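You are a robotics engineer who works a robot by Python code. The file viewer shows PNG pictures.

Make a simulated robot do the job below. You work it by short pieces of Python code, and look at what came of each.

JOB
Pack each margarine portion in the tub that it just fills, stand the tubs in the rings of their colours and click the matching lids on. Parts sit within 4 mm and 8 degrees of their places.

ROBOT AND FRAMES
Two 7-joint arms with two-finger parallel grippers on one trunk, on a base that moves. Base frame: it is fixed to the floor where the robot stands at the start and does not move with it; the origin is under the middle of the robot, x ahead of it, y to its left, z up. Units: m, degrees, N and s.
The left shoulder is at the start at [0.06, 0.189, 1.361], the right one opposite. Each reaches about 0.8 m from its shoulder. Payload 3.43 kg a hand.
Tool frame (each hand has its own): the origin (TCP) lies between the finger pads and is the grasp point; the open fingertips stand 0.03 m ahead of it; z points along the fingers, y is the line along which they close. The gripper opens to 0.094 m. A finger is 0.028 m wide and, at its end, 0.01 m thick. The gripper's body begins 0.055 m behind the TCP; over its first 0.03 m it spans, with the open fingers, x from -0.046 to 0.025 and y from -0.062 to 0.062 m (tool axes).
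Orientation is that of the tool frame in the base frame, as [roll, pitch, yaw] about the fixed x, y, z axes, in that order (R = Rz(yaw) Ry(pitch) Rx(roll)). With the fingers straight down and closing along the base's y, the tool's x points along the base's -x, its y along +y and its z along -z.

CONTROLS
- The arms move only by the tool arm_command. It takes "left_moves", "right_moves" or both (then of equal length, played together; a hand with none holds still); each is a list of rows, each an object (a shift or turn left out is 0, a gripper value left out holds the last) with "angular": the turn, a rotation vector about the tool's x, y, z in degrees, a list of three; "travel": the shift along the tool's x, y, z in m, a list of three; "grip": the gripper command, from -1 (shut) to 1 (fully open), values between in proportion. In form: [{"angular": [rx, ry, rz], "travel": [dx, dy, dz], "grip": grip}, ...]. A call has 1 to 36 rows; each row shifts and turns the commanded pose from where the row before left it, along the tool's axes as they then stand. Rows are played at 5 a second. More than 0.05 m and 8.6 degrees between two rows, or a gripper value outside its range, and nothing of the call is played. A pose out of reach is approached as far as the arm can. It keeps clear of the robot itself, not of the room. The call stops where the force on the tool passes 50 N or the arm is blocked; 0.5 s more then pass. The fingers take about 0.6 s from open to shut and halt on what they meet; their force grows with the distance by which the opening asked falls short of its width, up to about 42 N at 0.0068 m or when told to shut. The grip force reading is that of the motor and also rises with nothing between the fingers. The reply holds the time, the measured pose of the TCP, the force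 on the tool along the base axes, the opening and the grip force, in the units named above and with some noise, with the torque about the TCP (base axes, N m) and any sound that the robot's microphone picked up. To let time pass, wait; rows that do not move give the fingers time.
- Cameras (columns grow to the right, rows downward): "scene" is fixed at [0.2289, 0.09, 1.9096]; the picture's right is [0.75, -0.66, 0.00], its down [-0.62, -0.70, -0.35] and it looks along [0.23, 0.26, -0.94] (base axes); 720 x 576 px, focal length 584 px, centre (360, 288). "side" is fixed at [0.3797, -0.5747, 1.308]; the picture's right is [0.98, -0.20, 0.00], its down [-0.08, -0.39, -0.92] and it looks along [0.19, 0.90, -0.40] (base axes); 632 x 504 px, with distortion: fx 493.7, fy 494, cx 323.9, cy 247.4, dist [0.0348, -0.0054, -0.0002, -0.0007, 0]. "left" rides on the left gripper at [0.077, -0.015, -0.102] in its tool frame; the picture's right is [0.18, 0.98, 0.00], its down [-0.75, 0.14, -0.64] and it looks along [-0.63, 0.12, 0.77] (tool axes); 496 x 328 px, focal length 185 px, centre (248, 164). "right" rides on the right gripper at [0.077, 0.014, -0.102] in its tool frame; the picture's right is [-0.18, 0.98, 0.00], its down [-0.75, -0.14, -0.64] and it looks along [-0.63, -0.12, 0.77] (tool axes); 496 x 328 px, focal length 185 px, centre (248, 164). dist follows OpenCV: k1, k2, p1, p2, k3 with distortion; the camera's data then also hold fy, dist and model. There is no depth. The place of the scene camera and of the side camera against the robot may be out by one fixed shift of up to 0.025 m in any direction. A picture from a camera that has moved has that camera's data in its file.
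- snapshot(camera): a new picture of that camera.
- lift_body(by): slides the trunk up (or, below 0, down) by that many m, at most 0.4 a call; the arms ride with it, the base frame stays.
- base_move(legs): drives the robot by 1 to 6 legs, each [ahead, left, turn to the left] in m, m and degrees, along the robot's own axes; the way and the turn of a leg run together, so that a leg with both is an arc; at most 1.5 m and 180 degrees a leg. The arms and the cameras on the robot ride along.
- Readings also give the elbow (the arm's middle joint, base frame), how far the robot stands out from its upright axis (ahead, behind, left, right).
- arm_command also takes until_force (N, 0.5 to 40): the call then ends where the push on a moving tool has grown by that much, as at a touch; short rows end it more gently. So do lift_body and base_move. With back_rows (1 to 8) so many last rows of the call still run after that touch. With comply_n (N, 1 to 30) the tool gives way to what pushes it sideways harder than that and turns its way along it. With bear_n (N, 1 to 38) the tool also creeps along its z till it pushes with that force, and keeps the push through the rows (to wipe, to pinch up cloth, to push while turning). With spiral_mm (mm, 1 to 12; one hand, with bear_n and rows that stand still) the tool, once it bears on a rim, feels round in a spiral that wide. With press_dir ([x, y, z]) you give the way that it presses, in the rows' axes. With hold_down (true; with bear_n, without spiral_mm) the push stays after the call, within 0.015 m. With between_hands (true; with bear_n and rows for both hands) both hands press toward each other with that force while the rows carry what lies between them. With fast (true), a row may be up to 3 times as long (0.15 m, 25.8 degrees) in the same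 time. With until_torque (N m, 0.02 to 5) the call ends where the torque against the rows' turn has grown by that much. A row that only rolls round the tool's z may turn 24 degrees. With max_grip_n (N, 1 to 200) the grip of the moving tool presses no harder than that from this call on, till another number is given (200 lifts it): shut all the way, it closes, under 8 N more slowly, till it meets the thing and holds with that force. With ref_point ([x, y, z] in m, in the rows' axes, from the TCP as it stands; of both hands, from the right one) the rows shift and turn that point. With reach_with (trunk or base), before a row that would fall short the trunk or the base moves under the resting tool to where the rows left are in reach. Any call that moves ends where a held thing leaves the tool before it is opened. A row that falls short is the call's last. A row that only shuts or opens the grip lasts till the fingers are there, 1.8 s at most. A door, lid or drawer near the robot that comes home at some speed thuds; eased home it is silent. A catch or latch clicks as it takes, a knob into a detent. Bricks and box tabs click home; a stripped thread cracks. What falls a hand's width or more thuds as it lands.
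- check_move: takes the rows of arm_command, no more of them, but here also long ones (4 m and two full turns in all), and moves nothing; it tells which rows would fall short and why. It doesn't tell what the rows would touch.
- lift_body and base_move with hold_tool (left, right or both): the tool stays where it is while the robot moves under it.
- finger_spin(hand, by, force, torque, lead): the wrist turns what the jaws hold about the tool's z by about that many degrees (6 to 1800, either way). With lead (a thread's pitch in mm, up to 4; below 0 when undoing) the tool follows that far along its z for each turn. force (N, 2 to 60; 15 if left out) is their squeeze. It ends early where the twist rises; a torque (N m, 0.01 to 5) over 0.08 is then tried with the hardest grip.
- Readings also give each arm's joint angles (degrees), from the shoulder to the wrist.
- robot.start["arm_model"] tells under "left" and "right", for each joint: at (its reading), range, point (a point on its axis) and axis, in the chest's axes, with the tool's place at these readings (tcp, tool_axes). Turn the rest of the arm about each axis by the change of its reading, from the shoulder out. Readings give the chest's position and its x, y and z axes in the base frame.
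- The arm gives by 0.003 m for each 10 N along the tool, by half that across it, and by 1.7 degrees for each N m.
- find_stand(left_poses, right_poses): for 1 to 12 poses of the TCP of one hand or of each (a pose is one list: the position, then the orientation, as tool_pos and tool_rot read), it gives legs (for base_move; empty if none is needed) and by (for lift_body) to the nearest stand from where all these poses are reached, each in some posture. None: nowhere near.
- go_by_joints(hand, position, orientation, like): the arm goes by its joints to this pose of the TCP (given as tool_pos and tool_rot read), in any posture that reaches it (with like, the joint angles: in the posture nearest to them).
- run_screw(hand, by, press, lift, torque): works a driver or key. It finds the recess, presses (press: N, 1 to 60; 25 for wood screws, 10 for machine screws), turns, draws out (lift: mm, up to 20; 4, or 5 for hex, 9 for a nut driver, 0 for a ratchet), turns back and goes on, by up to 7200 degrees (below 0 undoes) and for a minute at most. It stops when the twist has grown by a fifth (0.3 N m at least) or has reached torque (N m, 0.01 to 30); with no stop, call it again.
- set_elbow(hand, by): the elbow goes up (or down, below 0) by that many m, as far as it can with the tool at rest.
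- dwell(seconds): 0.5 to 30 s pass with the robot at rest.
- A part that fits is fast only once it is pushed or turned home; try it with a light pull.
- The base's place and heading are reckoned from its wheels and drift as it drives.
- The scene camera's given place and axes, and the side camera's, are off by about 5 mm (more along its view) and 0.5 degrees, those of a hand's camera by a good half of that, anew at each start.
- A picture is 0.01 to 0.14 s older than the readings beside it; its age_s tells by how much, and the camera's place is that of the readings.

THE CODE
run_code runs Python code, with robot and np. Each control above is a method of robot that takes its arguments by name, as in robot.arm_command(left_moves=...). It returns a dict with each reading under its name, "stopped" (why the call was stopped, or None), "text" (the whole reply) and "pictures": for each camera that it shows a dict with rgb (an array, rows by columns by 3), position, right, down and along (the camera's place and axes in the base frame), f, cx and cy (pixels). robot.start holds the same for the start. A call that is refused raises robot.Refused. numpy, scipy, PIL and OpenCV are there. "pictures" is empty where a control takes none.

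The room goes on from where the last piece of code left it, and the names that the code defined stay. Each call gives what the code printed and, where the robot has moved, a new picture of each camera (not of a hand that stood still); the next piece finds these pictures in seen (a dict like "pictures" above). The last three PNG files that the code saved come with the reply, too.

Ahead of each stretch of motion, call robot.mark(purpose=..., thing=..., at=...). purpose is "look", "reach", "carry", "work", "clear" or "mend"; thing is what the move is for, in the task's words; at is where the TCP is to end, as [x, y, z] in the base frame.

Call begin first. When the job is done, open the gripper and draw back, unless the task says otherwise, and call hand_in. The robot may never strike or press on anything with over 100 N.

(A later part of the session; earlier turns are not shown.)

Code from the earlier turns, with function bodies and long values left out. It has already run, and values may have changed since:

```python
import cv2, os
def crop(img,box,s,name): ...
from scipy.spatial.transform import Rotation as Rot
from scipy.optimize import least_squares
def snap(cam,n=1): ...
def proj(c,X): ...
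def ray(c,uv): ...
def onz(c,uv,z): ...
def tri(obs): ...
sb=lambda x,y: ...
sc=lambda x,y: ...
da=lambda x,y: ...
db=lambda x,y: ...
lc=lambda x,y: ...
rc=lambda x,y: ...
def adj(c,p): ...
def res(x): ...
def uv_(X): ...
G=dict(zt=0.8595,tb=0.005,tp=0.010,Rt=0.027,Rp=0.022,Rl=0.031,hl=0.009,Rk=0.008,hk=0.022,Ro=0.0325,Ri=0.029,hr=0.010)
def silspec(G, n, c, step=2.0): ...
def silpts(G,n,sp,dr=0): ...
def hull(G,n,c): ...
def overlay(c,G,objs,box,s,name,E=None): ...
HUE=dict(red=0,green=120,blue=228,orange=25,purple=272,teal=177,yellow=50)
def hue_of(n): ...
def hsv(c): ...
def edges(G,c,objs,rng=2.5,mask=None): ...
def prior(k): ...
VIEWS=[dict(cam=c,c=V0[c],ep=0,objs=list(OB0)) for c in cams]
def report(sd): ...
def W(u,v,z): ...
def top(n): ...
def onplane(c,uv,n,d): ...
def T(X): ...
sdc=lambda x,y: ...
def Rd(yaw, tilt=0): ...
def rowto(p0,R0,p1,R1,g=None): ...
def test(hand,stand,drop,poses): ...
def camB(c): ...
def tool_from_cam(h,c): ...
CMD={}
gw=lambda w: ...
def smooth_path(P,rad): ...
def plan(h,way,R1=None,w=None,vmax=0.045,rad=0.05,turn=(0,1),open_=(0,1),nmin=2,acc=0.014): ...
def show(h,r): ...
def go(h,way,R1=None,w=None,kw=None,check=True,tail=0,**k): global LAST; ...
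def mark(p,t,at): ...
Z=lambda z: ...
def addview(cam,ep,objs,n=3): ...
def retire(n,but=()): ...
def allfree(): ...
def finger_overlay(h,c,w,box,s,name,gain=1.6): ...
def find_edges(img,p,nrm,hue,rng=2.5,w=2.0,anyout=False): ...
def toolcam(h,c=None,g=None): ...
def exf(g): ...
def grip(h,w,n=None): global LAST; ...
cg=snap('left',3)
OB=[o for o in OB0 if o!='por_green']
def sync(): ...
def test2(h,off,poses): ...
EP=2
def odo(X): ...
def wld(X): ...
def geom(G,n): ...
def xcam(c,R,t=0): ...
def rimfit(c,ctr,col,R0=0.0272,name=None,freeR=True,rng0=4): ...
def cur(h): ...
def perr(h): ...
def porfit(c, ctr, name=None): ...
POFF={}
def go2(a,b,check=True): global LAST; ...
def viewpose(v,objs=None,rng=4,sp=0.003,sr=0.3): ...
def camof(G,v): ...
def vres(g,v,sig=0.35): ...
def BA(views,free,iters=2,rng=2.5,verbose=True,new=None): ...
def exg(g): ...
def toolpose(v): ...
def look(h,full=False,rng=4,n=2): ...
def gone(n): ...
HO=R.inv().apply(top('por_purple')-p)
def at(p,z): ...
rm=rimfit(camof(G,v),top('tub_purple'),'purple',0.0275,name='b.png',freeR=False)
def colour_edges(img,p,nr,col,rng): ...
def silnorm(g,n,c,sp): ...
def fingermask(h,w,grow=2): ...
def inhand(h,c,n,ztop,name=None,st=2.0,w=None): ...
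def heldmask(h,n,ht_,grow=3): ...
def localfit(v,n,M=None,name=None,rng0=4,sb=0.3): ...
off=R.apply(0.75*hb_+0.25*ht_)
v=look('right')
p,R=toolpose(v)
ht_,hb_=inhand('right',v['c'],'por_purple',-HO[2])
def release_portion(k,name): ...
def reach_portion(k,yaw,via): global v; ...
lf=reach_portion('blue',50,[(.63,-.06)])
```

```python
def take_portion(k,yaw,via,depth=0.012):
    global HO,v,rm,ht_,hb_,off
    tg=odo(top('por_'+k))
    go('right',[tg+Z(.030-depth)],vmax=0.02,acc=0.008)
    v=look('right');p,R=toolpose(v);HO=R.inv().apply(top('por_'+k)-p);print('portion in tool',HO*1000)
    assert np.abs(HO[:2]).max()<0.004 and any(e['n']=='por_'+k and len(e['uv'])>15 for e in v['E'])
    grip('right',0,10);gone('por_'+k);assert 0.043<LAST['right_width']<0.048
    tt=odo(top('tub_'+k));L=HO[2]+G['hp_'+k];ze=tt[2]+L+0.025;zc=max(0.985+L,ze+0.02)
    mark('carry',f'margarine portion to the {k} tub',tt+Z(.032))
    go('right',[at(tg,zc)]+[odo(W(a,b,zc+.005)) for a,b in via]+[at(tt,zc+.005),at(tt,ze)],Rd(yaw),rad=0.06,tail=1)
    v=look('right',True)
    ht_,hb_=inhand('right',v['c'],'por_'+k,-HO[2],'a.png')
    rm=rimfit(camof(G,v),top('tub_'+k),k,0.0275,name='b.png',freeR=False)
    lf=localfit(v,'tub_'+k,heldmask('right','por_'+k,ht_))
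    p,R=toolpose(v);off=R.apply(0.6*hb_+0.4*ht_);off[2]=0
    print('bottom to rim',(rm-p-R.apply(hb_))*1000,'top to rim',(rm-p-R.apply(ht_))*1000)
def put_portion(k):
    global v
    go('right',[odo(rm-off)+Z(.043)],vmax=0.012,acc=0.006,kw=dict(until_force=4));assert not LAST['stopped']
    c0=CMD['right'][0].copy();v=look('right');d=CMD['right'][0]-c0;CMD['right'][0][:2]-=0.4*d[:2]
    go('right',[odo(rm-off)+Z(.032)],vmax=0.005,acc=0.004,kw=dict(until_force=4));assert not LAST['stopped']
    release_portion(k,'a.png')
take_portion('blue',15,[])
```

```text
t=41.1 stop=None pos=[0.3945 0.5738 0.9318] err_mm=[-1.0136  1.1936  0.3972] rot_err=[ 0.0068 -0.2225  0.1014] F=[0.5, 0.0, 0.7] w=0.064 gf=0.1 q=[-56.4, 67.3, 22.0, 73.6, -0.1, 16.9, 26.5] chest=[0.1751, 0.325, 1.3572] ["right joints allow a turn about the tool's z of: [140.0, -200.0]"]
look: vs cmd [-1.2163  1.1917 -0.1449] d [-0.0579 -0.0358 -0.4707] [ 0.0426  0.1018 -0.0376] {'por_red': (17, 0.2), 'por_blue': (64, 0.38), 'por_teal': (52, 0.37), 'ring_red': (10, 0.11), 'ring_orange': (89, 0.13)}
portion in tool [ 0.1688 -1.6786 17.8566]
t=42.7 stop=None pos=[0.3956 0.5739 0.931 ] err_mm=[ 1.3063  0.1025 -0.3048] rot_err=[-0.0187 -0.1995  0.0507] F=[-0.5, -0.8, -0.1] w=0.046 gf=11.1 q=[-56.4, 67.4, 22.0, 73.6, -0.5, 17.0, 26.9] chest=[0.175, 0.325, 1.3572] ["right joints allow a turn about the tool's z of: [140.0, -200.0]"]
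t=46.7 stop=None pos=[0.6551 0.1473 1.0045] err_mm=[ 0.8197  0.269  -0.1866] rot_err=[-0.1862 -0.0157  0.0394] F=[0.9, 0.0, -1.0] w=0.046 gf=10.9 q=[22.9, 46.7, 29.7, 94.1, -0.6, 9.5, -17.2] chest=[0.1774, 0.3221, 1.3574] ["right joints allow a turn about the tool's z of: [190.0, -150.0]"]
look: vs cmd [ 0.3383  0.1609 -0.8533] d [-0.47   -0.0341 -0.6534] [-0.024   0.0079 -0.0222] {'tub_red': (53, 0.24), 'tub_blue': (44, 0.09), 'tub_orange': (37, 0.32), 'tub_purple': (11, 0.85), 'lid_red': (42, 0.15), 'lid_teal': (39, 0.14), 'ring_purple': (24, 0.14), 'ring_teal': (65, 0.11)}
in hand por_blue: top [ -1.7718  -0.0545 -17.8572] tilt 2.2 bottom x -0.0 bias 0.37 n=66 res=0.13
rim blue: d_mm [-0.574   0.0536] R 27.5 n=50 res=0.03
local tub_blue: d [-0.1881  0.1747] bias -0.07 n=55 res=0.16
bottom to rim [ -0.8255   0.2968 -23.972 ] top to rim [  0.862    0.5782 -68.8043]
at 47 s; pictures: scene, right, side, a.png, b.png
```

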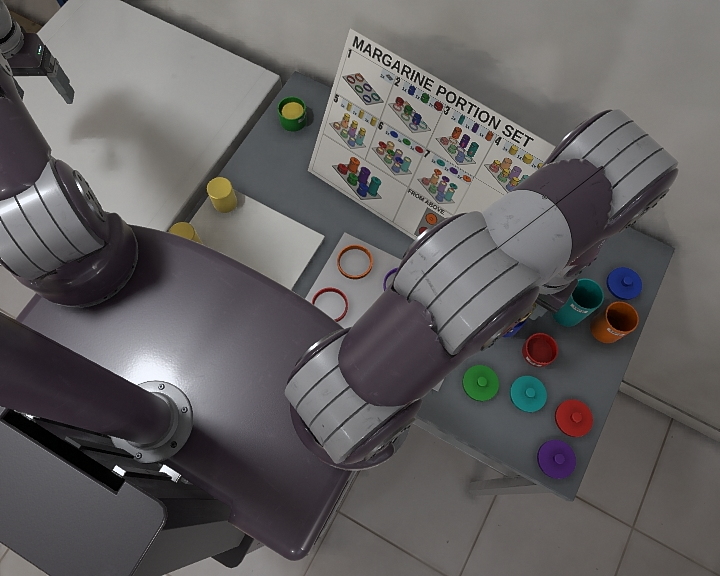

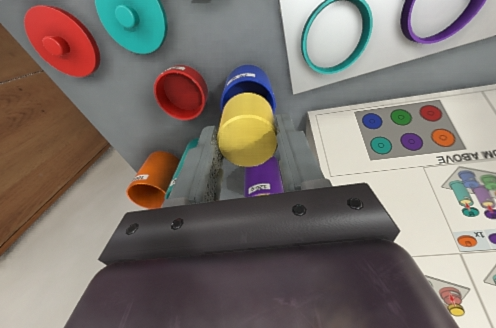

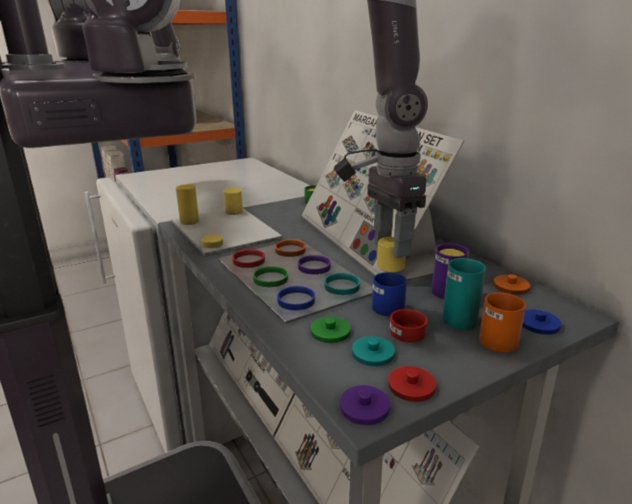

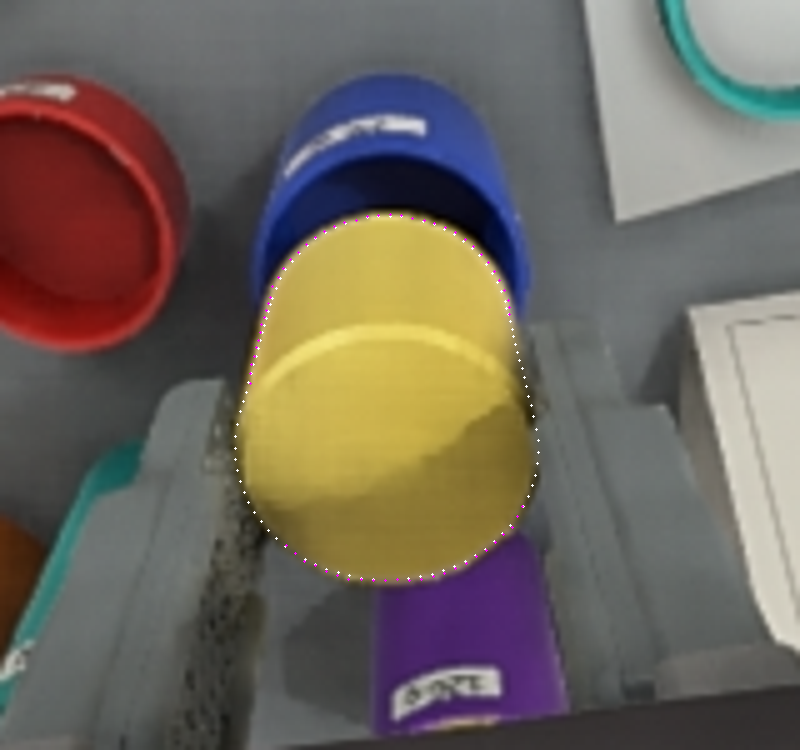

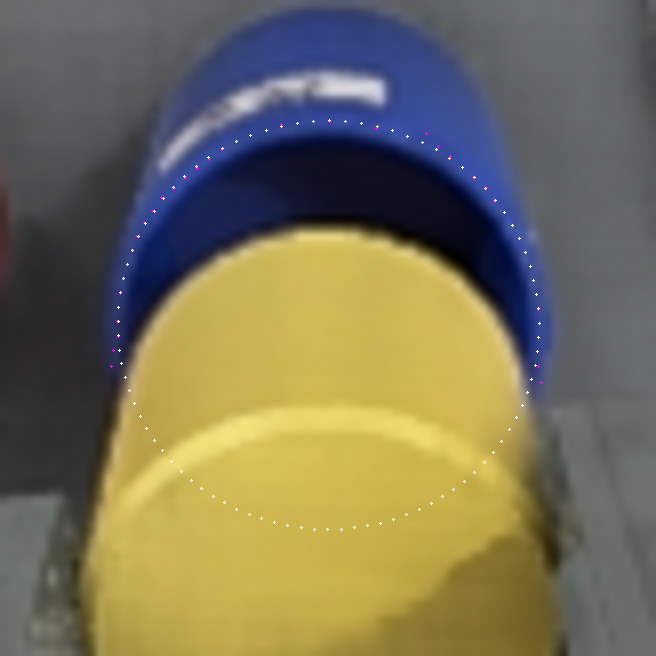

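```python
put_portion('blue')
lf=reach_portion('teal',60,[(.6,.25)])
```

```text
t=49.0 stop=None pos=[0.6545 0.1473 0.9594] err_mm=[ 0.0174 -0.3035 -0.8142] rot_err=[-0.1868 -0.0588 -0.0348] F=[-0.1, -0.4, -0.5] w=0.046 gf=10.3 q=[22.9, 54.4, 30.4, 88.2, -0.9, 6.8, -16.9] chest=[0.1776, 0.3222, 1.3574] ["right joints allow a turn about the tool's z of: [190.0, -150.0]"]
look: vs cmd [ 0.7935 -0.2419 -0.3872] d [0.7858 0.0972 0.4366] [-0.0861  0.0008  0.0822] {'tub_red': (48, 0.16), 'tub_blue': (44, 0.15), 'tub_orange': (30, 0.35), 'tub_purple': (35, 0.24), 'lid_red': (34, 0.08), 'lid_teal': (34, 0.16), 'ring_purple': (15, 0.08), 'ring_teal': (70, 0.12)}
t=50.3 stop=None pos=[0.6552 0.1455 0.9494] err_mm=[ 0.6727 -2.0402  0.2321] rot_err=[-0.1593 -0.0905 -0.0244] F=[0.9, -0.6, -0.4] w=0.046 gf=10.5 q=[22.9, 56.2, 30.5, 86.8, -1.0, 6.3, -16.8] chest=[0.1777, 0.3222, 1.3574] ["right joints allow a turn about the tool's z of: [190.0, -150.0]"]
t=50.9 stop=None pos=[0.6553 0.1469 0.9494] err_mm=[ 0.766  -0.6262  0.2221] rot_err=[-0.2403 -0.0892  0.018 ] F=[0.3, 0.7, 0.8] w=0.0641 gf=0.0 q=[22.8, 56.3, 30.5, 86.7, -1.6, 6.4, -16.2] chest=[0.1775, 0.3222, 1.3574] ["right joints allow a turn about the tool's z of: [190.0, -150.0]"]
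look: vs cmd [ 0.4916 -0.1925  0.4812] d [-0.1601  0.4633  0.3495] [-0.0334  0.0634  0.0215] {'tub_red': (57, 0.14), 'tub_blue': (80, 0.07), 'tub_orange': (28, 0.26), 'tub_purple': (36, 0.09), 'tub_teal': (11, 0.17), 'lid_red': (32, 0.06), 'lid_teal': (37, 0.1), 'ring_purple': (12, 0.1), 'ring_teal': (65, 0.1)}
rim blue: d_mm [-0.7015 -0.0324] R 27.6 n=90 res=0.23
portion offset uv [  1.1538  -0.5813 -10.1549]
Traceback (most recent call last):
  File "code29", line 3, in <module>
    lf=reach_portion('teal',60,[(.6,.25)])
  File "code27", line 14, in reach_portion
    go('right',[at(CMD['right'][0],max(1.03,CMD['right'][0][2]+.06))]+[odo(W(a,b,1.04)) for a,b in via]+[at(tg,z),tg+Z(.055)],Rd(yaw),rad=0.07)
    ~~^^^^^^^^^^^^^^^^^^^^^^^^^^^^^^^^^^^^^^^^^^^^^^^^^^^^^^^^^^^^^^^^^^^^^^^^^^^^^^^^^^^^^^^^^^^^^^^^^^^^^^^^^^^^^^^^^^^^^^^^^^^^^^^^^^^^^^^^^
  File "code11", line 47, in go
    if 'every row is in reach' not in t: raise RuntimeError(t)
                                         ^^^^^^^^^^^^^^^^^^^^^
RuntimeError: right hand would fall short: row 15, 16 (row 15: the arm would meet the robot's body; short by 0.01 m and 1.0 degrees; another posture of the arm reaches the last pose; with reach_with the robot looks for a place from which the rows are in reach)
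at 51 s; pictures: scene, right, side, a.png
```

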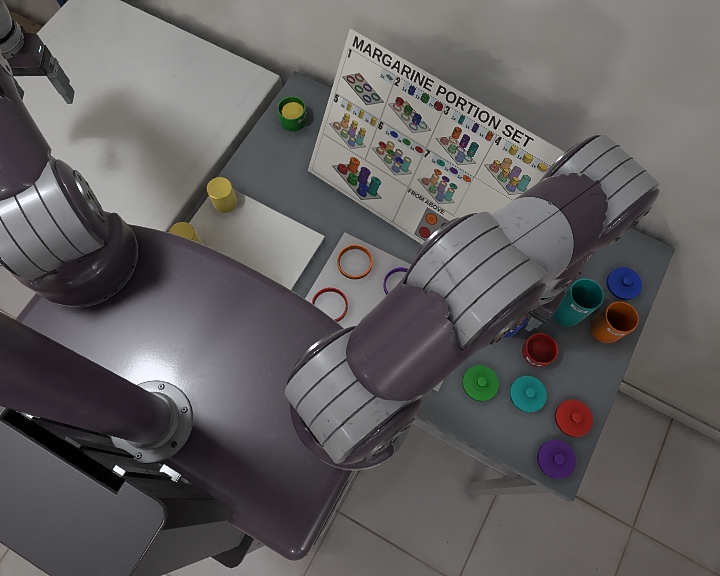

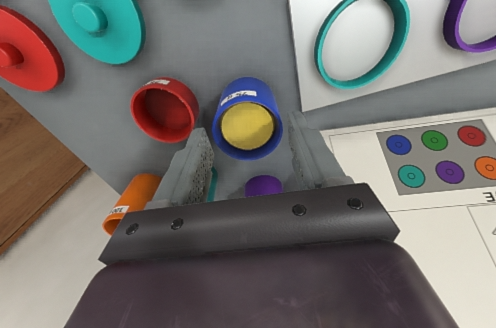

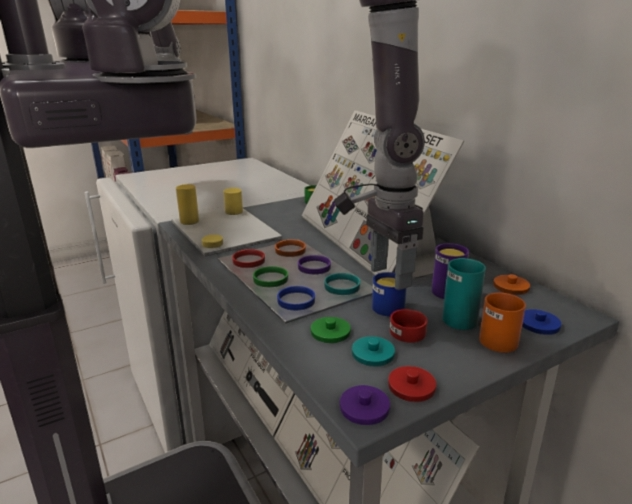

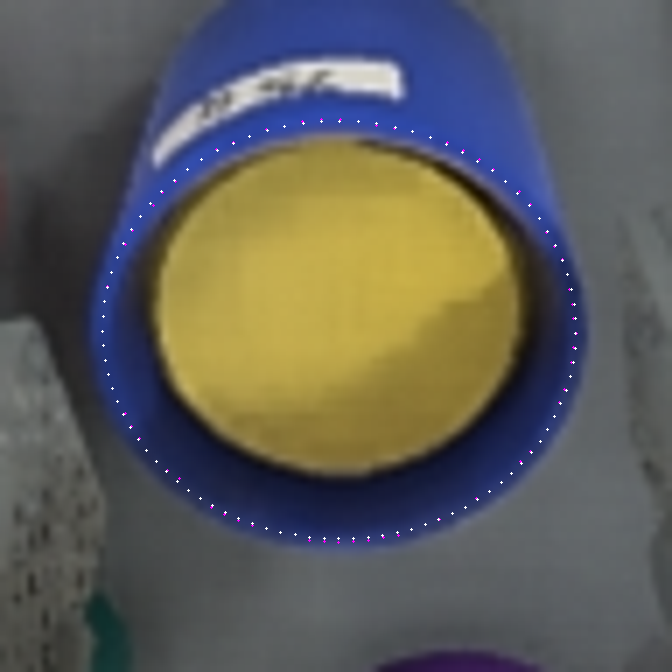

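```python
def chk(h,segs):
    sv=list(CMD[h]);rows=[]
    for way,R1,k in segs:
        r,e=plan(h,way,R1,**k);rows+=r;CMD[h]=list(e)
    CMD[h]=sv
    return len(rows),robot.check_move(**{h+'_moves':rows[:36]})['text'][:200]
tg=odo(top('por_teal'))
for yaw in(80,95):
    print(yaw,chk('right',[([at(CMD['right'][0],1.03),odo(W(.61,.28,1.04)),at(tg,1.05),tg+Z(.055)],Rd(yaw),dict(rad=.07)),([tg+Z(.018)],None,{}),([at(tg,1.03),odo(W(.58,.36,1.07)),odo(W(.62,.2,1.1))],Rd(yaw-30),dict(rad=.06))]))
```

```text
80 (34, 'every row is in reach')
95 (34, 'every row is in reach')
at 51 s; pictures: scene, side
```

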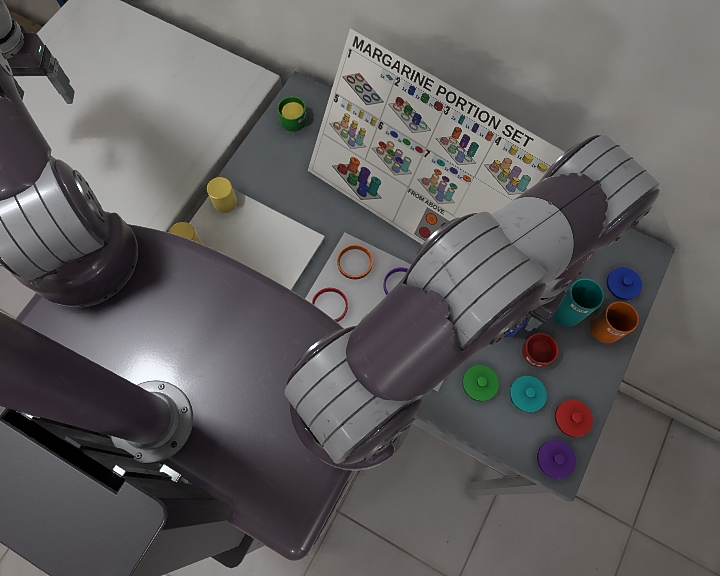

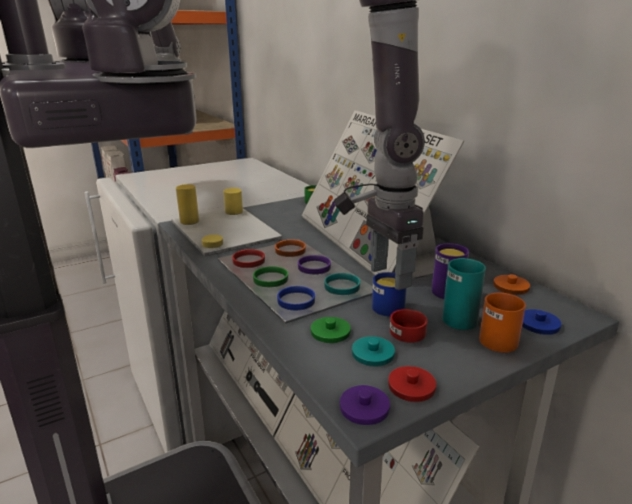

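```python
def take_portion(k,yaw,via,depth=0.012,zl=None,turn=(0,1)):
    global HO,v
    tg=odo(top('por_'+k))
    go('right',[tg+Z(.030-depth)],vmax=0.02,acc=0.008)
    v=look('right');p,R=toolpose(v);HO=R.inv().apply(top('por_'+k)-p);print('portion in tool',HO*1000)
    assert np.abs(HO[:2]).max()<0.004 and any(e['n']=='por_'+k and len(e['uv'])>15 for e in v['E'])
    grip('right',0,10);gone('por_'+k);assert 0.043<LAST['right_width']<0.048
    carry_portion(k,yaw,via,zl,turn)
def carry_portion(k,yaw,via,zl=None,turn=(0,1)):
    global v,rm,ht_,hb_,off
    tg=CMD['right'][0];tt=odo(top('tub_'+k));L=HO[2]+G['hp_'+k];ze=tt[2]+L+0.025;zc=max(0.985+L,ze+0.015)
    mark('carry',f'margarine portion to the {k} tub',tt+Z(.032))
    go('right',[at(tg,zl or zc)]+[odo(W(q[0],q[1],q[2] if len(q)>2 else zc+.005)) for q in via]+[at(tt,zc+.005),at(tt,ze)],Rd(yaw),rad=0.06,tail=1,turn=turn)
    v=look('right',True)
    ht_,hb_=inhand('right',v['c'],'por_'+k,-HO[2],'a.png')
    rm=rimfit(camof(G,v),top('tub_'+k),k,0.0275,name='b.png',freeR=False)
    lf=localfit(v,'tub_'+k,heldmask('right','por_'+k,ht_))
    p,R=toolpose(v);off=R.apply(0.8*hb_+0.2*ht_);off[2]=0
    print('bottom to rim',(rm-p-R.apply(hb_))*1000,'top to rim',(rm-p-R.apply(ht_))*1000)
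mark('reach','margarine portion for the teal tub',tg+Z(.018))
go('right',[at(CMD['right'][0],1.03),odo(W(.61,.28,1.04)),at(tg,1.05),tg+Z(.055)],Rd(88),rad=.07)
v=look('right',True);lf=localfit(v,'por_teal',name='c.png')
assert np.linalg.norm(lf-top('por_teal'))<0.002 and any(e['n']=='por_teal' and len(e['uv'])>25 for e in v['E'])
take_portion('teal',5,[(.58,.36,1.075),(.64,0.0)],zl=1.035,turn=(.15,1))
```

```text
t=55.0 stop=None pos=[0.2943 0.6344 1.0149] err_mm=[-0.0916 -1.428   0.918 ] rot_err=[-0.0084 -0.1438  0.1991] F=[0.1, -0.4, 0.5] w=0.0641 gf=0.1 q=[-70.3, 60.2, 17.4, 71.9, -0.3, 30.3, 2.5] chest=[0.1759, 0.3255, 1.3561] ["right joints allow a turn about the tool's z of: [170.0, -170.0]"]
look: vs cmd [-0.4918 -1.3696  0.9928] d [-0.2866  0.0369  0.0771] [-0.0011  0.0025  0.0814] {'tub_green': (33, 0.32), 'por_orange': (27, 0.35), 'por_teal': (67, 0.3)}
local por_teal: d [ 0.4674 -0.235 ] bias 0.42 n=100 res=0.31
t=56.2 stop=None pos=[0.2937 0.6373 0.9758] err_mm=[-0.777   1.294  -1.0115] rot_err=[ 0.0931 -0.1742  0.1543] F=[0.1, 0.4, -0.3] w=0.0641 gf=0.1 q=[-70.3, 66.9, 17.2, 66.9, -0.2, 28.7, 2.4] chest=[0.1758, 0.3256, 1.3561] ["right joints allow a turn about the tool's z of: [170.0, -170.0]"]
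look: vs cmd [-0.1844  0.6037 -1.2614] d [ 0.5903 -0.5303 -0.1259] [-0.0937 -0.0056  0.0069] {'tub_green': (41, 0.33), 'por_orange': (31, 0.34), 'por_teal': (70, 0.38)}
portion in tool [ 0.5991 -0.1511 16.7391]
t=57.7 stop=None pos=[0.2943 0.6362 0.9751] err_mm=[ 0.0352 -0.3452 -0.4398] rot_err=[-0.1451 -0.2722  0.1152] F=[-0.3, -0.4, 0.3] w=0.0462 gf=10.1 q=[-70.3, 67.0, 17.1, 66.7, -0.4, 29.1, 2.6] chest=[0.1757, 0.3255, 1.356] ["right joints allow a turn about the tool's z of: [170.0, -170.0]"]
t=62.3 stop=None pos=[0.7603 0.0842 1.0948] err_mm=[0.4044 0.3199 0.5307] rot_err=[-0.1528  0.1585 -0.0573] F=[0.3, 0.9, -2.3] w=0.0462 gf=10.5 q=[30.0, 48.6, 17.4, 76.7, -0.1, 37.4, -14.8] chest=[0.1779, 0.3217, 1.3572] ["right joints allow a turn about the tool's z of: [180.0, -150.0]"]
look: vs cmd [0.559  0.5289 0.2547] d [ 0.1775  0.0497 -0.246 ] [0.0762 0.0141 0.0184] {'tub_red': (18, 0.13), 'tub_orange': (41, 0.16), 'tub_purple': (43, 0.17), 'tub_teal': (35, 0.19), 'lid_orange': (8, 0.1)}
in hand por_teal: top [ -1.3758   0.2362 -16.7394] tilt 0.6 bottom x -0.4 bias 0.66 n=73 res=0.10
rim teal: d_mm [-0.2699  0.28  ] R 27.5 n=46 res=0.01
local tub_teal: d [0.7241 0.1436] bias 0.04 n=52 res=0.06
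bottom to rim [ -0.3092  -0.2268 -24.8267] top to rim [   0.3655   -0.2674 -115.3619]
at 62 s; pictures: scene, right, side, c.png, a.png, b.png
```

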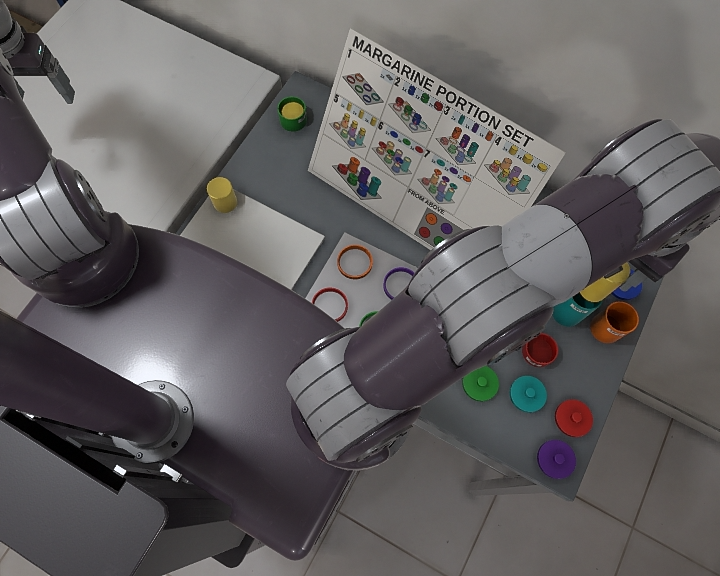

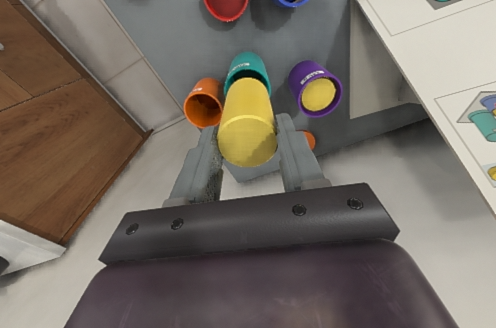

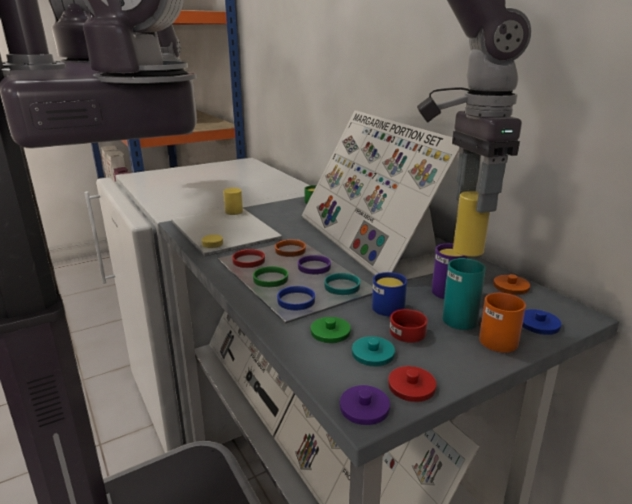

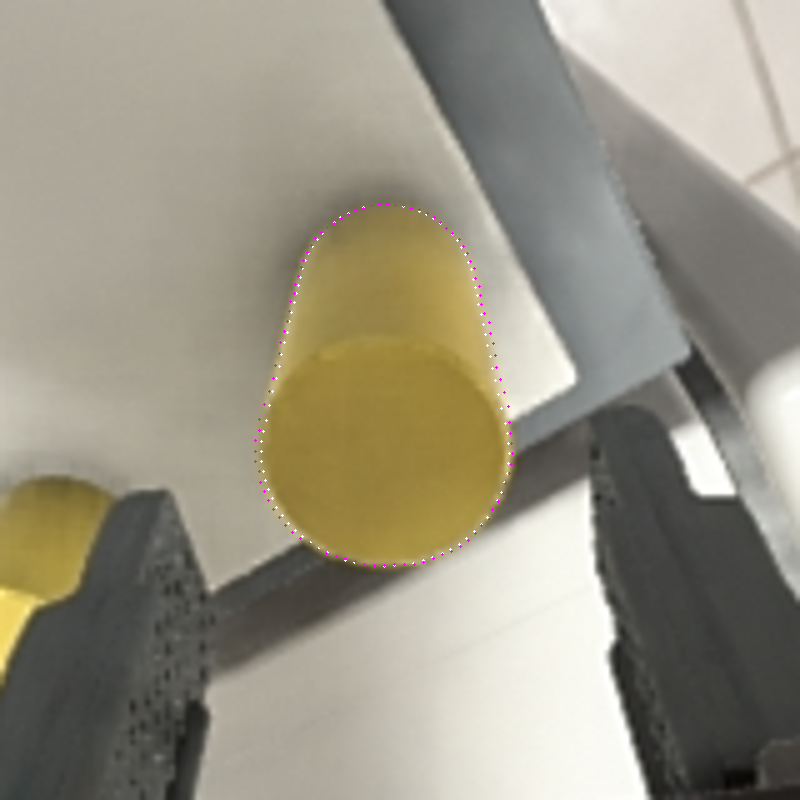

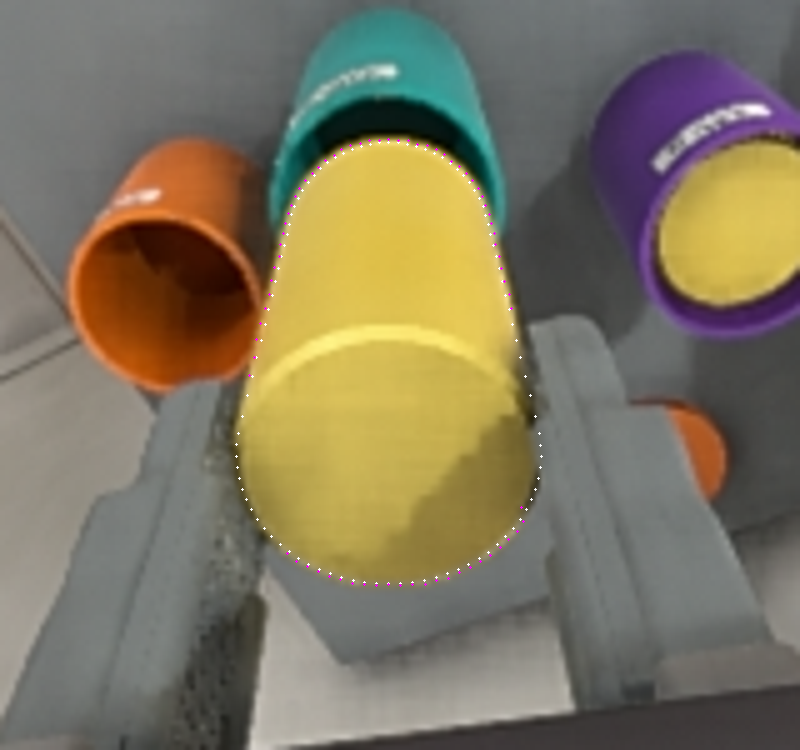

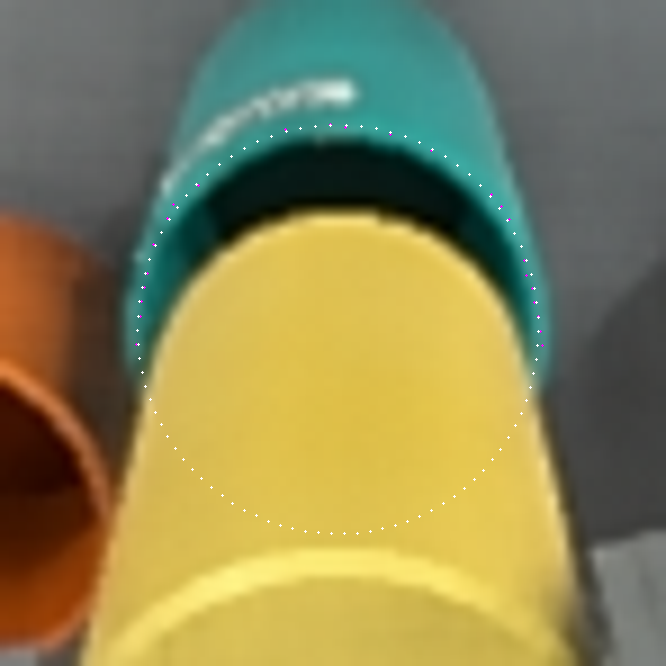

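```python
put_portion('teal');os.replace('a.png','c.png')
lf=reach_portion('orange',60,[(.64,0.0)])
assert np.linalg.norm(lf-top('por_orange'))<0.002 and any(e['n']=='por_orange' and len(e['uv'])>25 for e in v['E'])
take_portion('orange',-22,[(.62,0.0)])
```

```text
t=66.3 stop=None pos=[0.7628 0.0847 1.0056] err_mm=[2.5639 0.5524 0.1511] rot_err=[-0.1425  0.0272  0.0213] F=[-0.1, 0.5, -1.1] w=0.0462 gf=10.4 q=[30.0, 61.3, 19.0, 68.7, -0.1, 31.0, -14.8] chest=[0.178, 0.3216, 1.3572] ["right joints allow a turn about the tool's z of: [180.0, -150.0]"]
look: vs cmd [ 1.1598 -0.1585  0.7642] d [-1.223  -0.7002  0.7551] [-0.0041  0.1043  0.    ] {'tub_red': (16, 0.08), 'tub_orange': (37, 0.34), 'tub_purple': (73, 0.09), 'tub_teal': (30, 0.2), 'lid_blue': (22, 0.12), 'lid_orange': (12, 0.12)}
t=67.4 stop=None pos=[0.7611 0.0832 0.9942] err_mm=[ 0.8857 -0.954  -0.2616] rot_err=[-0.1611  0.1847  0.041 ] F=[-0.1, 0.2, -2.5] w=0.0462 gf=10.4 q=[30.0, 63.1, 19.1, 67.6, -0.1, 30.3, -14.8] chest=[0.178, 0.3216, 1.3572] ["right joints allow a turn about the tool's z of: [180.0, -150.0]"]
t=68.0 stop=None pos=[0.761  0.0838 0.9946] err_mm=[ 0.7122 -0.2934  0.1333] rot_err=[ 0.169  -0.2814  0.0213] F=[0.5, -0.7, -0.5] w=0.064 gf=0.1 q=[30.2, 62.9, 19.2, 67.7, 0.6, 30.0, -15.6] chest=[0.1776, 0.3217, 1.3572] ["right joints allow a turn about the tool's z of: [180.0, -150.0]"]
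look: vs cmd [ 0.5408 -0.3382  0.0588] d [-0.0939 -0.1386 -0.0064] [0.0452 0.0453 0.0112] {'tub_red': (18, 0.07), 'tub_orange': (41, 0.12), 'tub_purple': (60, 0.08), 'tub_teal': (45, 0.13), 'lid_blue': (40, 0.08), 'lid_orange': (7, 0.08)}
rim teal: d_mm [-0.7922  0.0572] R 27.5 n=83 res=0.18
portion offset uv [  1.7887  -0.4763 -10.5652]
t=72.6 stop=None pos=[0.404  0.6867 0.9833] err_mm=[-1.7566  0.0104 -0.3914] rot_err=[ 0.0619 -0.284  -0.1051] F=[0.5, 0.2, 0.0] w=0.064 gf=0.1 q=[-58.4, 78.6, 9.1, 48.2, -0.2, 43.9, 18.7] chest=[0.1757, 0.3251, 1.3572] ["right joints allow a turn about the tool's z of: [150.0, -190.0]"]
look: vs cmd [-2.1617 -0.1481 -0.776 ] d [-0.3528 -0.1099 -0.3288] [-0.0312  0.0256  0.0078] {'por_orange': (48, 0.24)}
local por_orange: d [-0.2466  0.0446] bias -0.05 n=100 res=0.22
t=73.7 stop=None pos=[0.4076 0.688  0.9467] err_mm=[1.6795 1.2457 0.0173] rot_err=[ 0.0774 -0.287  -0.1421] F=[0.5, 0.2, 0.4] w=0.064 gf=0.1 q=[-58.0, 87.1, 6.7, 41.1, -0.2, 44.8, 18.4] chest=[0.1757, 0.3253, 1.3572] ["right joints allow a turn about the tool's z of: [150.0, -190.0]"]
look: vs cmd [0.8849 1.8857 0.5355] d [-0.6767  0.5299  0.5112] [0.0468 0.0461 0.0341] {'por_orange': (55, 0.4)}
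portion in tool [ 2.1489 -0.1331 18.5275]
t=75.3 stop=None pos=[0.406  0.6881 0.9475] err_mm=[-0.791  -0.4868  0.2717] rot_err=[ 0.1038 -0.3557 -0.1349] F=[-0.4, -0.2, 0.5] w=0.0466 gf=11.3 q=[-58.2, 87.3, 6.6, 40.9, -0.4, 44.9, 18.7] chest=[0.1758, 0.3253, 1.3572] ["right joints allow a turn about the tool's z of: [150.0, -190.0]"]
t=80.3 stop=None pos=[0.7922 0.0136 1.0353] err_mm=[ 0.7691 -0.9025 -0.0513] rot_err=[-0.0653  0.0866  0.0631] F=[-0.1, 0.5, -1.7] w=0.0465 gf=11.3 q=[37.1, 67.4, 13.0, 56.9, -0.1, 42.8, 4.9] chest=[0.178, 0.3223, 1.3631] ["right joints allow a turn about the tool's z of: [160.0, -170.0]"]
look: vs cmd [ 1.6524 -0.8493  0.5835] d [ 0.7553 -0.104   0.6157] [ 0.0372 -0.0404  0.0773] {'tub_orange': (36, 0.08), 'tub_purple': (14, 0.06), 'tub_teal': (47, 0.06), 'lid_red': (6, 0.2), 'lid_blue': (30, 0.1), 'lid_orange': (45, 0.05)}
in hand por_orange: top [ -1.5004   0.0242 -18.5281] tilt 1.2 bottom x -0.2 bias 0.60 n=71 res=0.16
rim orange: d_mm [-0.2464  0.3564] R 27.5 n=49 res=0.01
local tub_orange: d [ 0.3482 -0.0581] bias -0.13 n=50 res=0.17
bottom to rim [ -1.8915   1.2381 -25.5406] top to rim [ -0.7697   0.7352 -85.7053]
at 80 s; pictures: scene, right, side, c.png, a.png, b.png
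```

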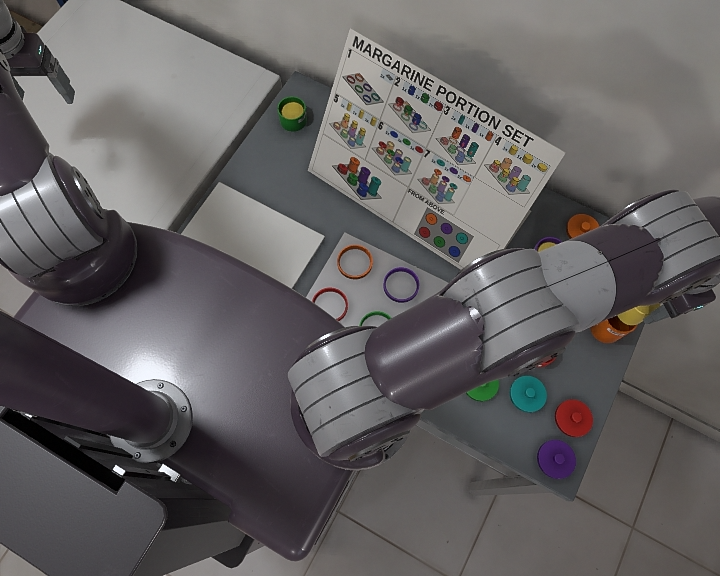

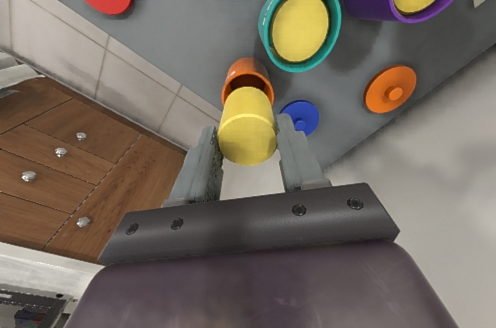

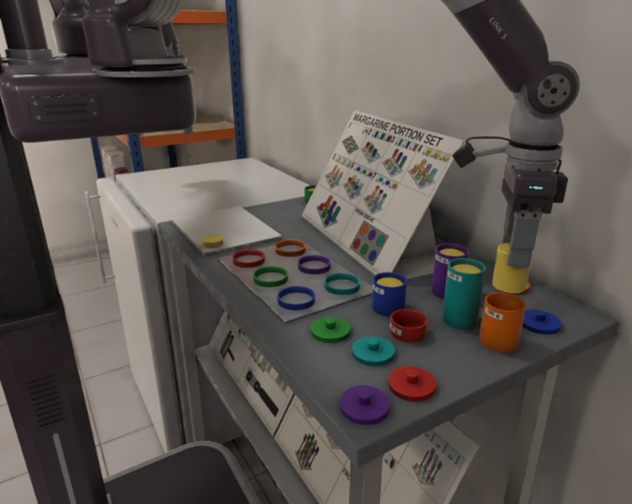

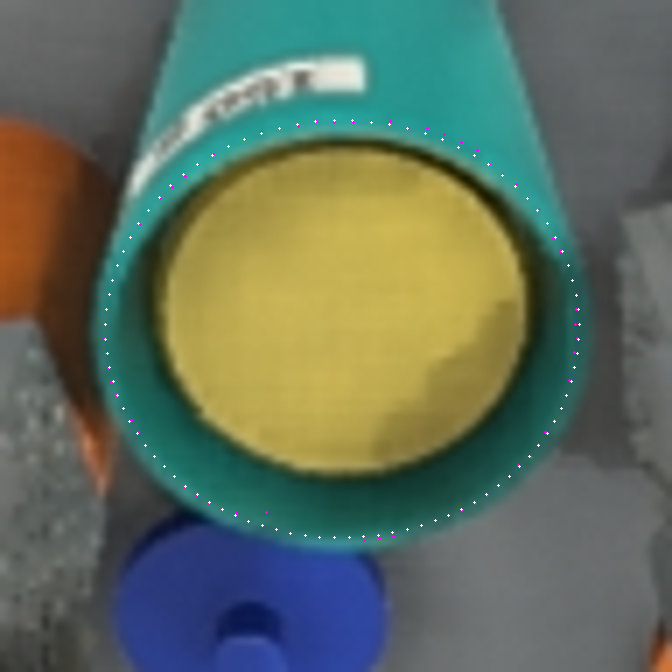

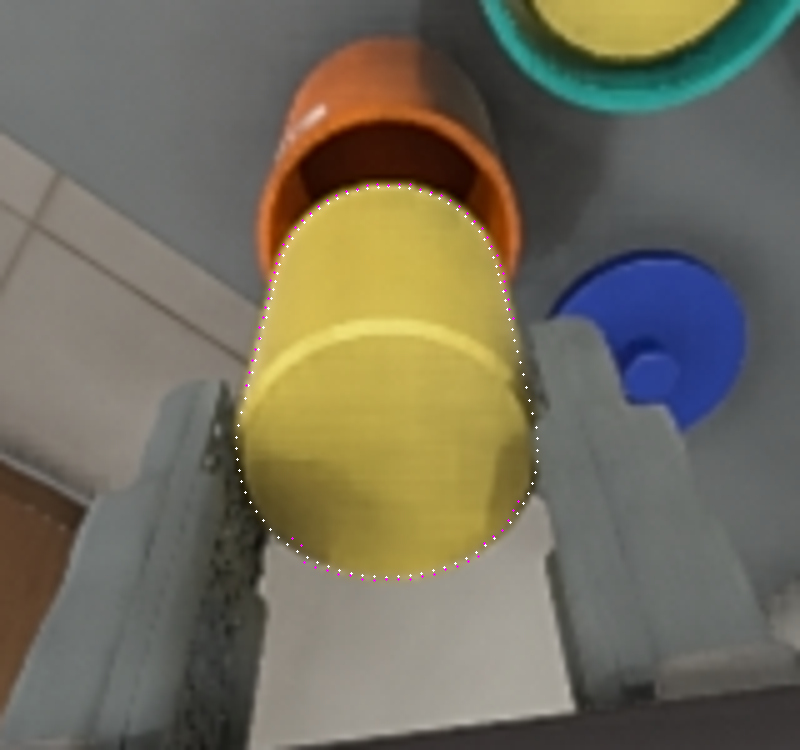

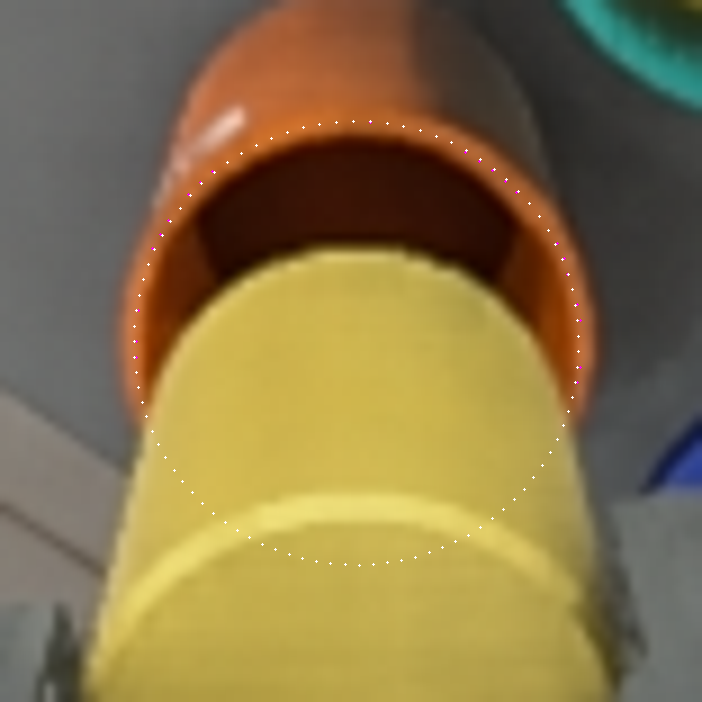

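```python
CMD['right'][0][:2]-=0.4*np.array([1.65,-.85])/1000
def look(h,full=False,rng=4,n=2,gain=0.6):
    v=addview(h,EP,OB,n)
    BA([v],[],2,rng,False)
    if full: BA(VIEWS,allfree(),2,3,False,new=[v])
    p,R=toolpose(v);print('look: vs cmd',(odo(p)-CMD[h][0])*1000,'d',np.round(v['d'][:3]*1000,1),{e['n']:(len(e['uv']),round(float(np.median(np.abs(vres(G,{**v,'E':[e]})))*.35),2)) for e in v['E']})
    CMD[h][0]=CMD[h][0]+gain*(odo(p)-CMD[h][0]);return v
def put_portion(k):
    global v
    go('right',[odo(rm-off)+Z(.043)],vmax=0.012,acc=0.006,kw=dict(until_force=4));assert not LAST['stopped']
    v=look('right')
    go('right',[odo(rm-off)+Z(.032)],vmax=0.005,acc=0.004,kw=dict(until_force=4));assert not LAST['stopped']
    release_portion(k,'c.png')
put_portion('orange')
tg=odo(top('por_red'));mark('reach','margarine portion for the red tub',tg+Z(.021))
go('right',[at(CMD['right'][0],1.05),odo(W(.60,0.0,1.04)),at(tg,1.0),tg+Z(.055)],Rd(80),rad=.06)
v=look('right',True);lf=localfit(v,'por_red')
assert np.linalg.norm(lf-top('por_red'))<0.002 and any(e['n']=='por_red' and len(e['uv'])>25 for e in v['E'])
take_portion('red',45,[(.58,0.05)],depth=0.009,zl=0.99)
```

```text
t=83.9 stop=None pos=[0.7919 0.0147 0.974 ] err_mm=[ 0.4671 -0.0208 -0.7122] rot_err=[-0.1133  0.0394  0.1926] F=[0.0, -0.4, -0.8] w=0.0465 gf=11.3 q=[37.0, 77.7, 12.2, 49.7, -0.1, 40.4, 5.0] chest=[0.178, 0.3223, 1.3631] ["right joints allow a turn about the tool's z of: [160.0, -170.0]"]
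look: vs cmd [ 0.0577 -0.0177 -0.6172] d [-0.4 -0.   0.1] {'tub_orange': (31, 0.12), 'tub_teal': (41, 0.11), 'lid_red': (11, 0.65), 'lid_blue': (35, 0.17), 'lid_orange': (50, 0.06)}
t=85.2 stop=None pos=[0.7916 0.0147 0.9645] err_mm=[ 0.1645 -0.0399  0.7358] rot_err=[-0.1479  0.0203  0.143 ] F=[-0.3, -0.4, -0.1] w=0.0465 gf=11.5 q=[36.9, 79.8, 11.7, 48.0, -0.1, 40.4, 5.1] chest=[0.178, 0.3223, 1.3631] ["right joints allow a turn about the tool's z of: [160.0, -170.0]"]
t=85.7 stop=None pos=[0.7936 0.0141 0.9648] err_mm=[ 2.2162 -0.711   1.0947] rot_err=[ 0.0237 -0.2257  0.1628] F=[0.3, -0.3, -0.2] w=0.0641 gf=0.1 q=[37.0, 80.0, 11.6, 47.8, 0.2, 40.5, 4.7] chest=[0.1777, 0.3223, 1.3631] ["right joints allow a turn about the tool's z of: [160.0, -170.0]"]
look: vs cmd [ 1.3135 -0.2473  0.7808] d [-0.8  0.3 -0.2] {'tub_orange': (71, 0.11), 'tub_teal': (41, 0.11), 'lid_red': (7, 0.24), 'lid_blue': (33, 0.1), 'lid_orange': (49, 0.07)}
rim orange: d_mm [-0.4768  0.3463] R 27.4 n=90 res=0.26
portion offset uv [ 1.5786 -0.0189 -9.5579]
t=91.2 stop=None pos=[0.3482 0.4778 0.9388] err_mm=[-3.5254  0.2117  0.2968] rot_err=[ 0.0656 -0.0799  0.3213] F=[-0.1, 1.0, 0.0] w=0.0641 gf=0.0 q=[-60.4, 49.2, 47.7, 81.8, -5.9, 1.1, 6.0] chest=[0.1756, 0.3234, 1.3628] ["right joints allow a turn about the tool's z of: [330.0, -330.0]"]
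look: vs cmd [-2.695  -0.5474  0.2719] d [ 0.8 -0.7  0.1] {'por_red': (41, 0.59), 'ring_red': (93, 0.15), 'ring_orange': (124, 0.27)}
local por_red: d [-0.4598 -0.3187] bias 0.09 n=72 res=0.15
t=92.3 stop=None pos=[0.3511 0.477  0.9045] err_mm=[-0.3771 -0.5175 -0.4577] rot_err=[-0.0289 -0.2835  0.2667] F=[0.6, -0.5, 0.1] w=0.0641 gf=0.2 q=[-60.1, 54.2, 52.0, 71.9, -9.7, 1.8, 9.6] chest=[0.1757, 0.3234, 1.3628] ["right joints allow a turn about the tool's z of: [330.0, -330.0]"]
look: vs cmd [-0.2713 -0.6227 -0.4231] d [ 0.2 -0.1  0.1] {'por_red': (39, 0.34), 'ring_red': (74, 0.09), 'ring_orange': (98, 0.22)}
portion in tool [-0.6569 -0.0962 20.5774]
t=93.9 stop=None pos=[0.3511 0.4755 0.9045] err_mm=[-0.2549 -1.6764 -0.1924] rot_err=[-0.1185 -0.1335  0.3243] F=[-0.6, -0.1, 0.2] w=0.0451 gf=7.7 q=[-60.0, 56.2, 47.6, 75.7, -8.1, 0.5, 7.7] chest=[0.1757, 0.3235, 1.3627] ["right joints allow a turn about the tool's z of: [330.0, -330.0]"]
t=97.7 stop=None pos=[0.6628 0.0662 0.946 ] err_mm=[ 1.8242 -0.3974 -1.4662] rot_err=[0.0566 0.1691 0.0735] F=[0.0, 0.2, -0.1] w=0.0451 gf=7.8 q=[35.2, 53.2, 43.0, 70.2, 0.1, 13.7, -60.3] chest=[0.1763, 0.3222, 1.3638] ["right joints allow a turn about the tool's z of: [230.0, -110.0]"]
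look: vs cmd [ 1.6577 -0.0165 -0.5075] d [-0.2  0.3  0.9] {'tub_red': (19, 0.26), 'tub_blue': (42, 0.25), 'tub_orange': (58, 0.26), 'lid_red': (9, 0.35), 'lid_green': (22, 0.27), 'lid_teal': (30, 0.35), 'ring_blue': (28, 0.09), 'ring_purple': (53, 0.16), 'ring_teal': (94, 0.27)}
in hand por_red: top [  0.1694  -0.015  -20.5775] tilt -1.0 bottom x -0.1 bias -0.22 n=49 res=0.16
rim red: d_mm [-0.7025  0.0657] R 27.5 n=44 res=0.02
local tub_red: d [-0.4326  0.3675] bias -0.02 n=43 res=0.27
bottom to rim [ -2.1544   0.0963 -24.755 ] top to rim [ -2.3871  -0.0788 -39.669 ]
at 98 s; pictures: scene, right, side, c.png, a.png, b.png
```

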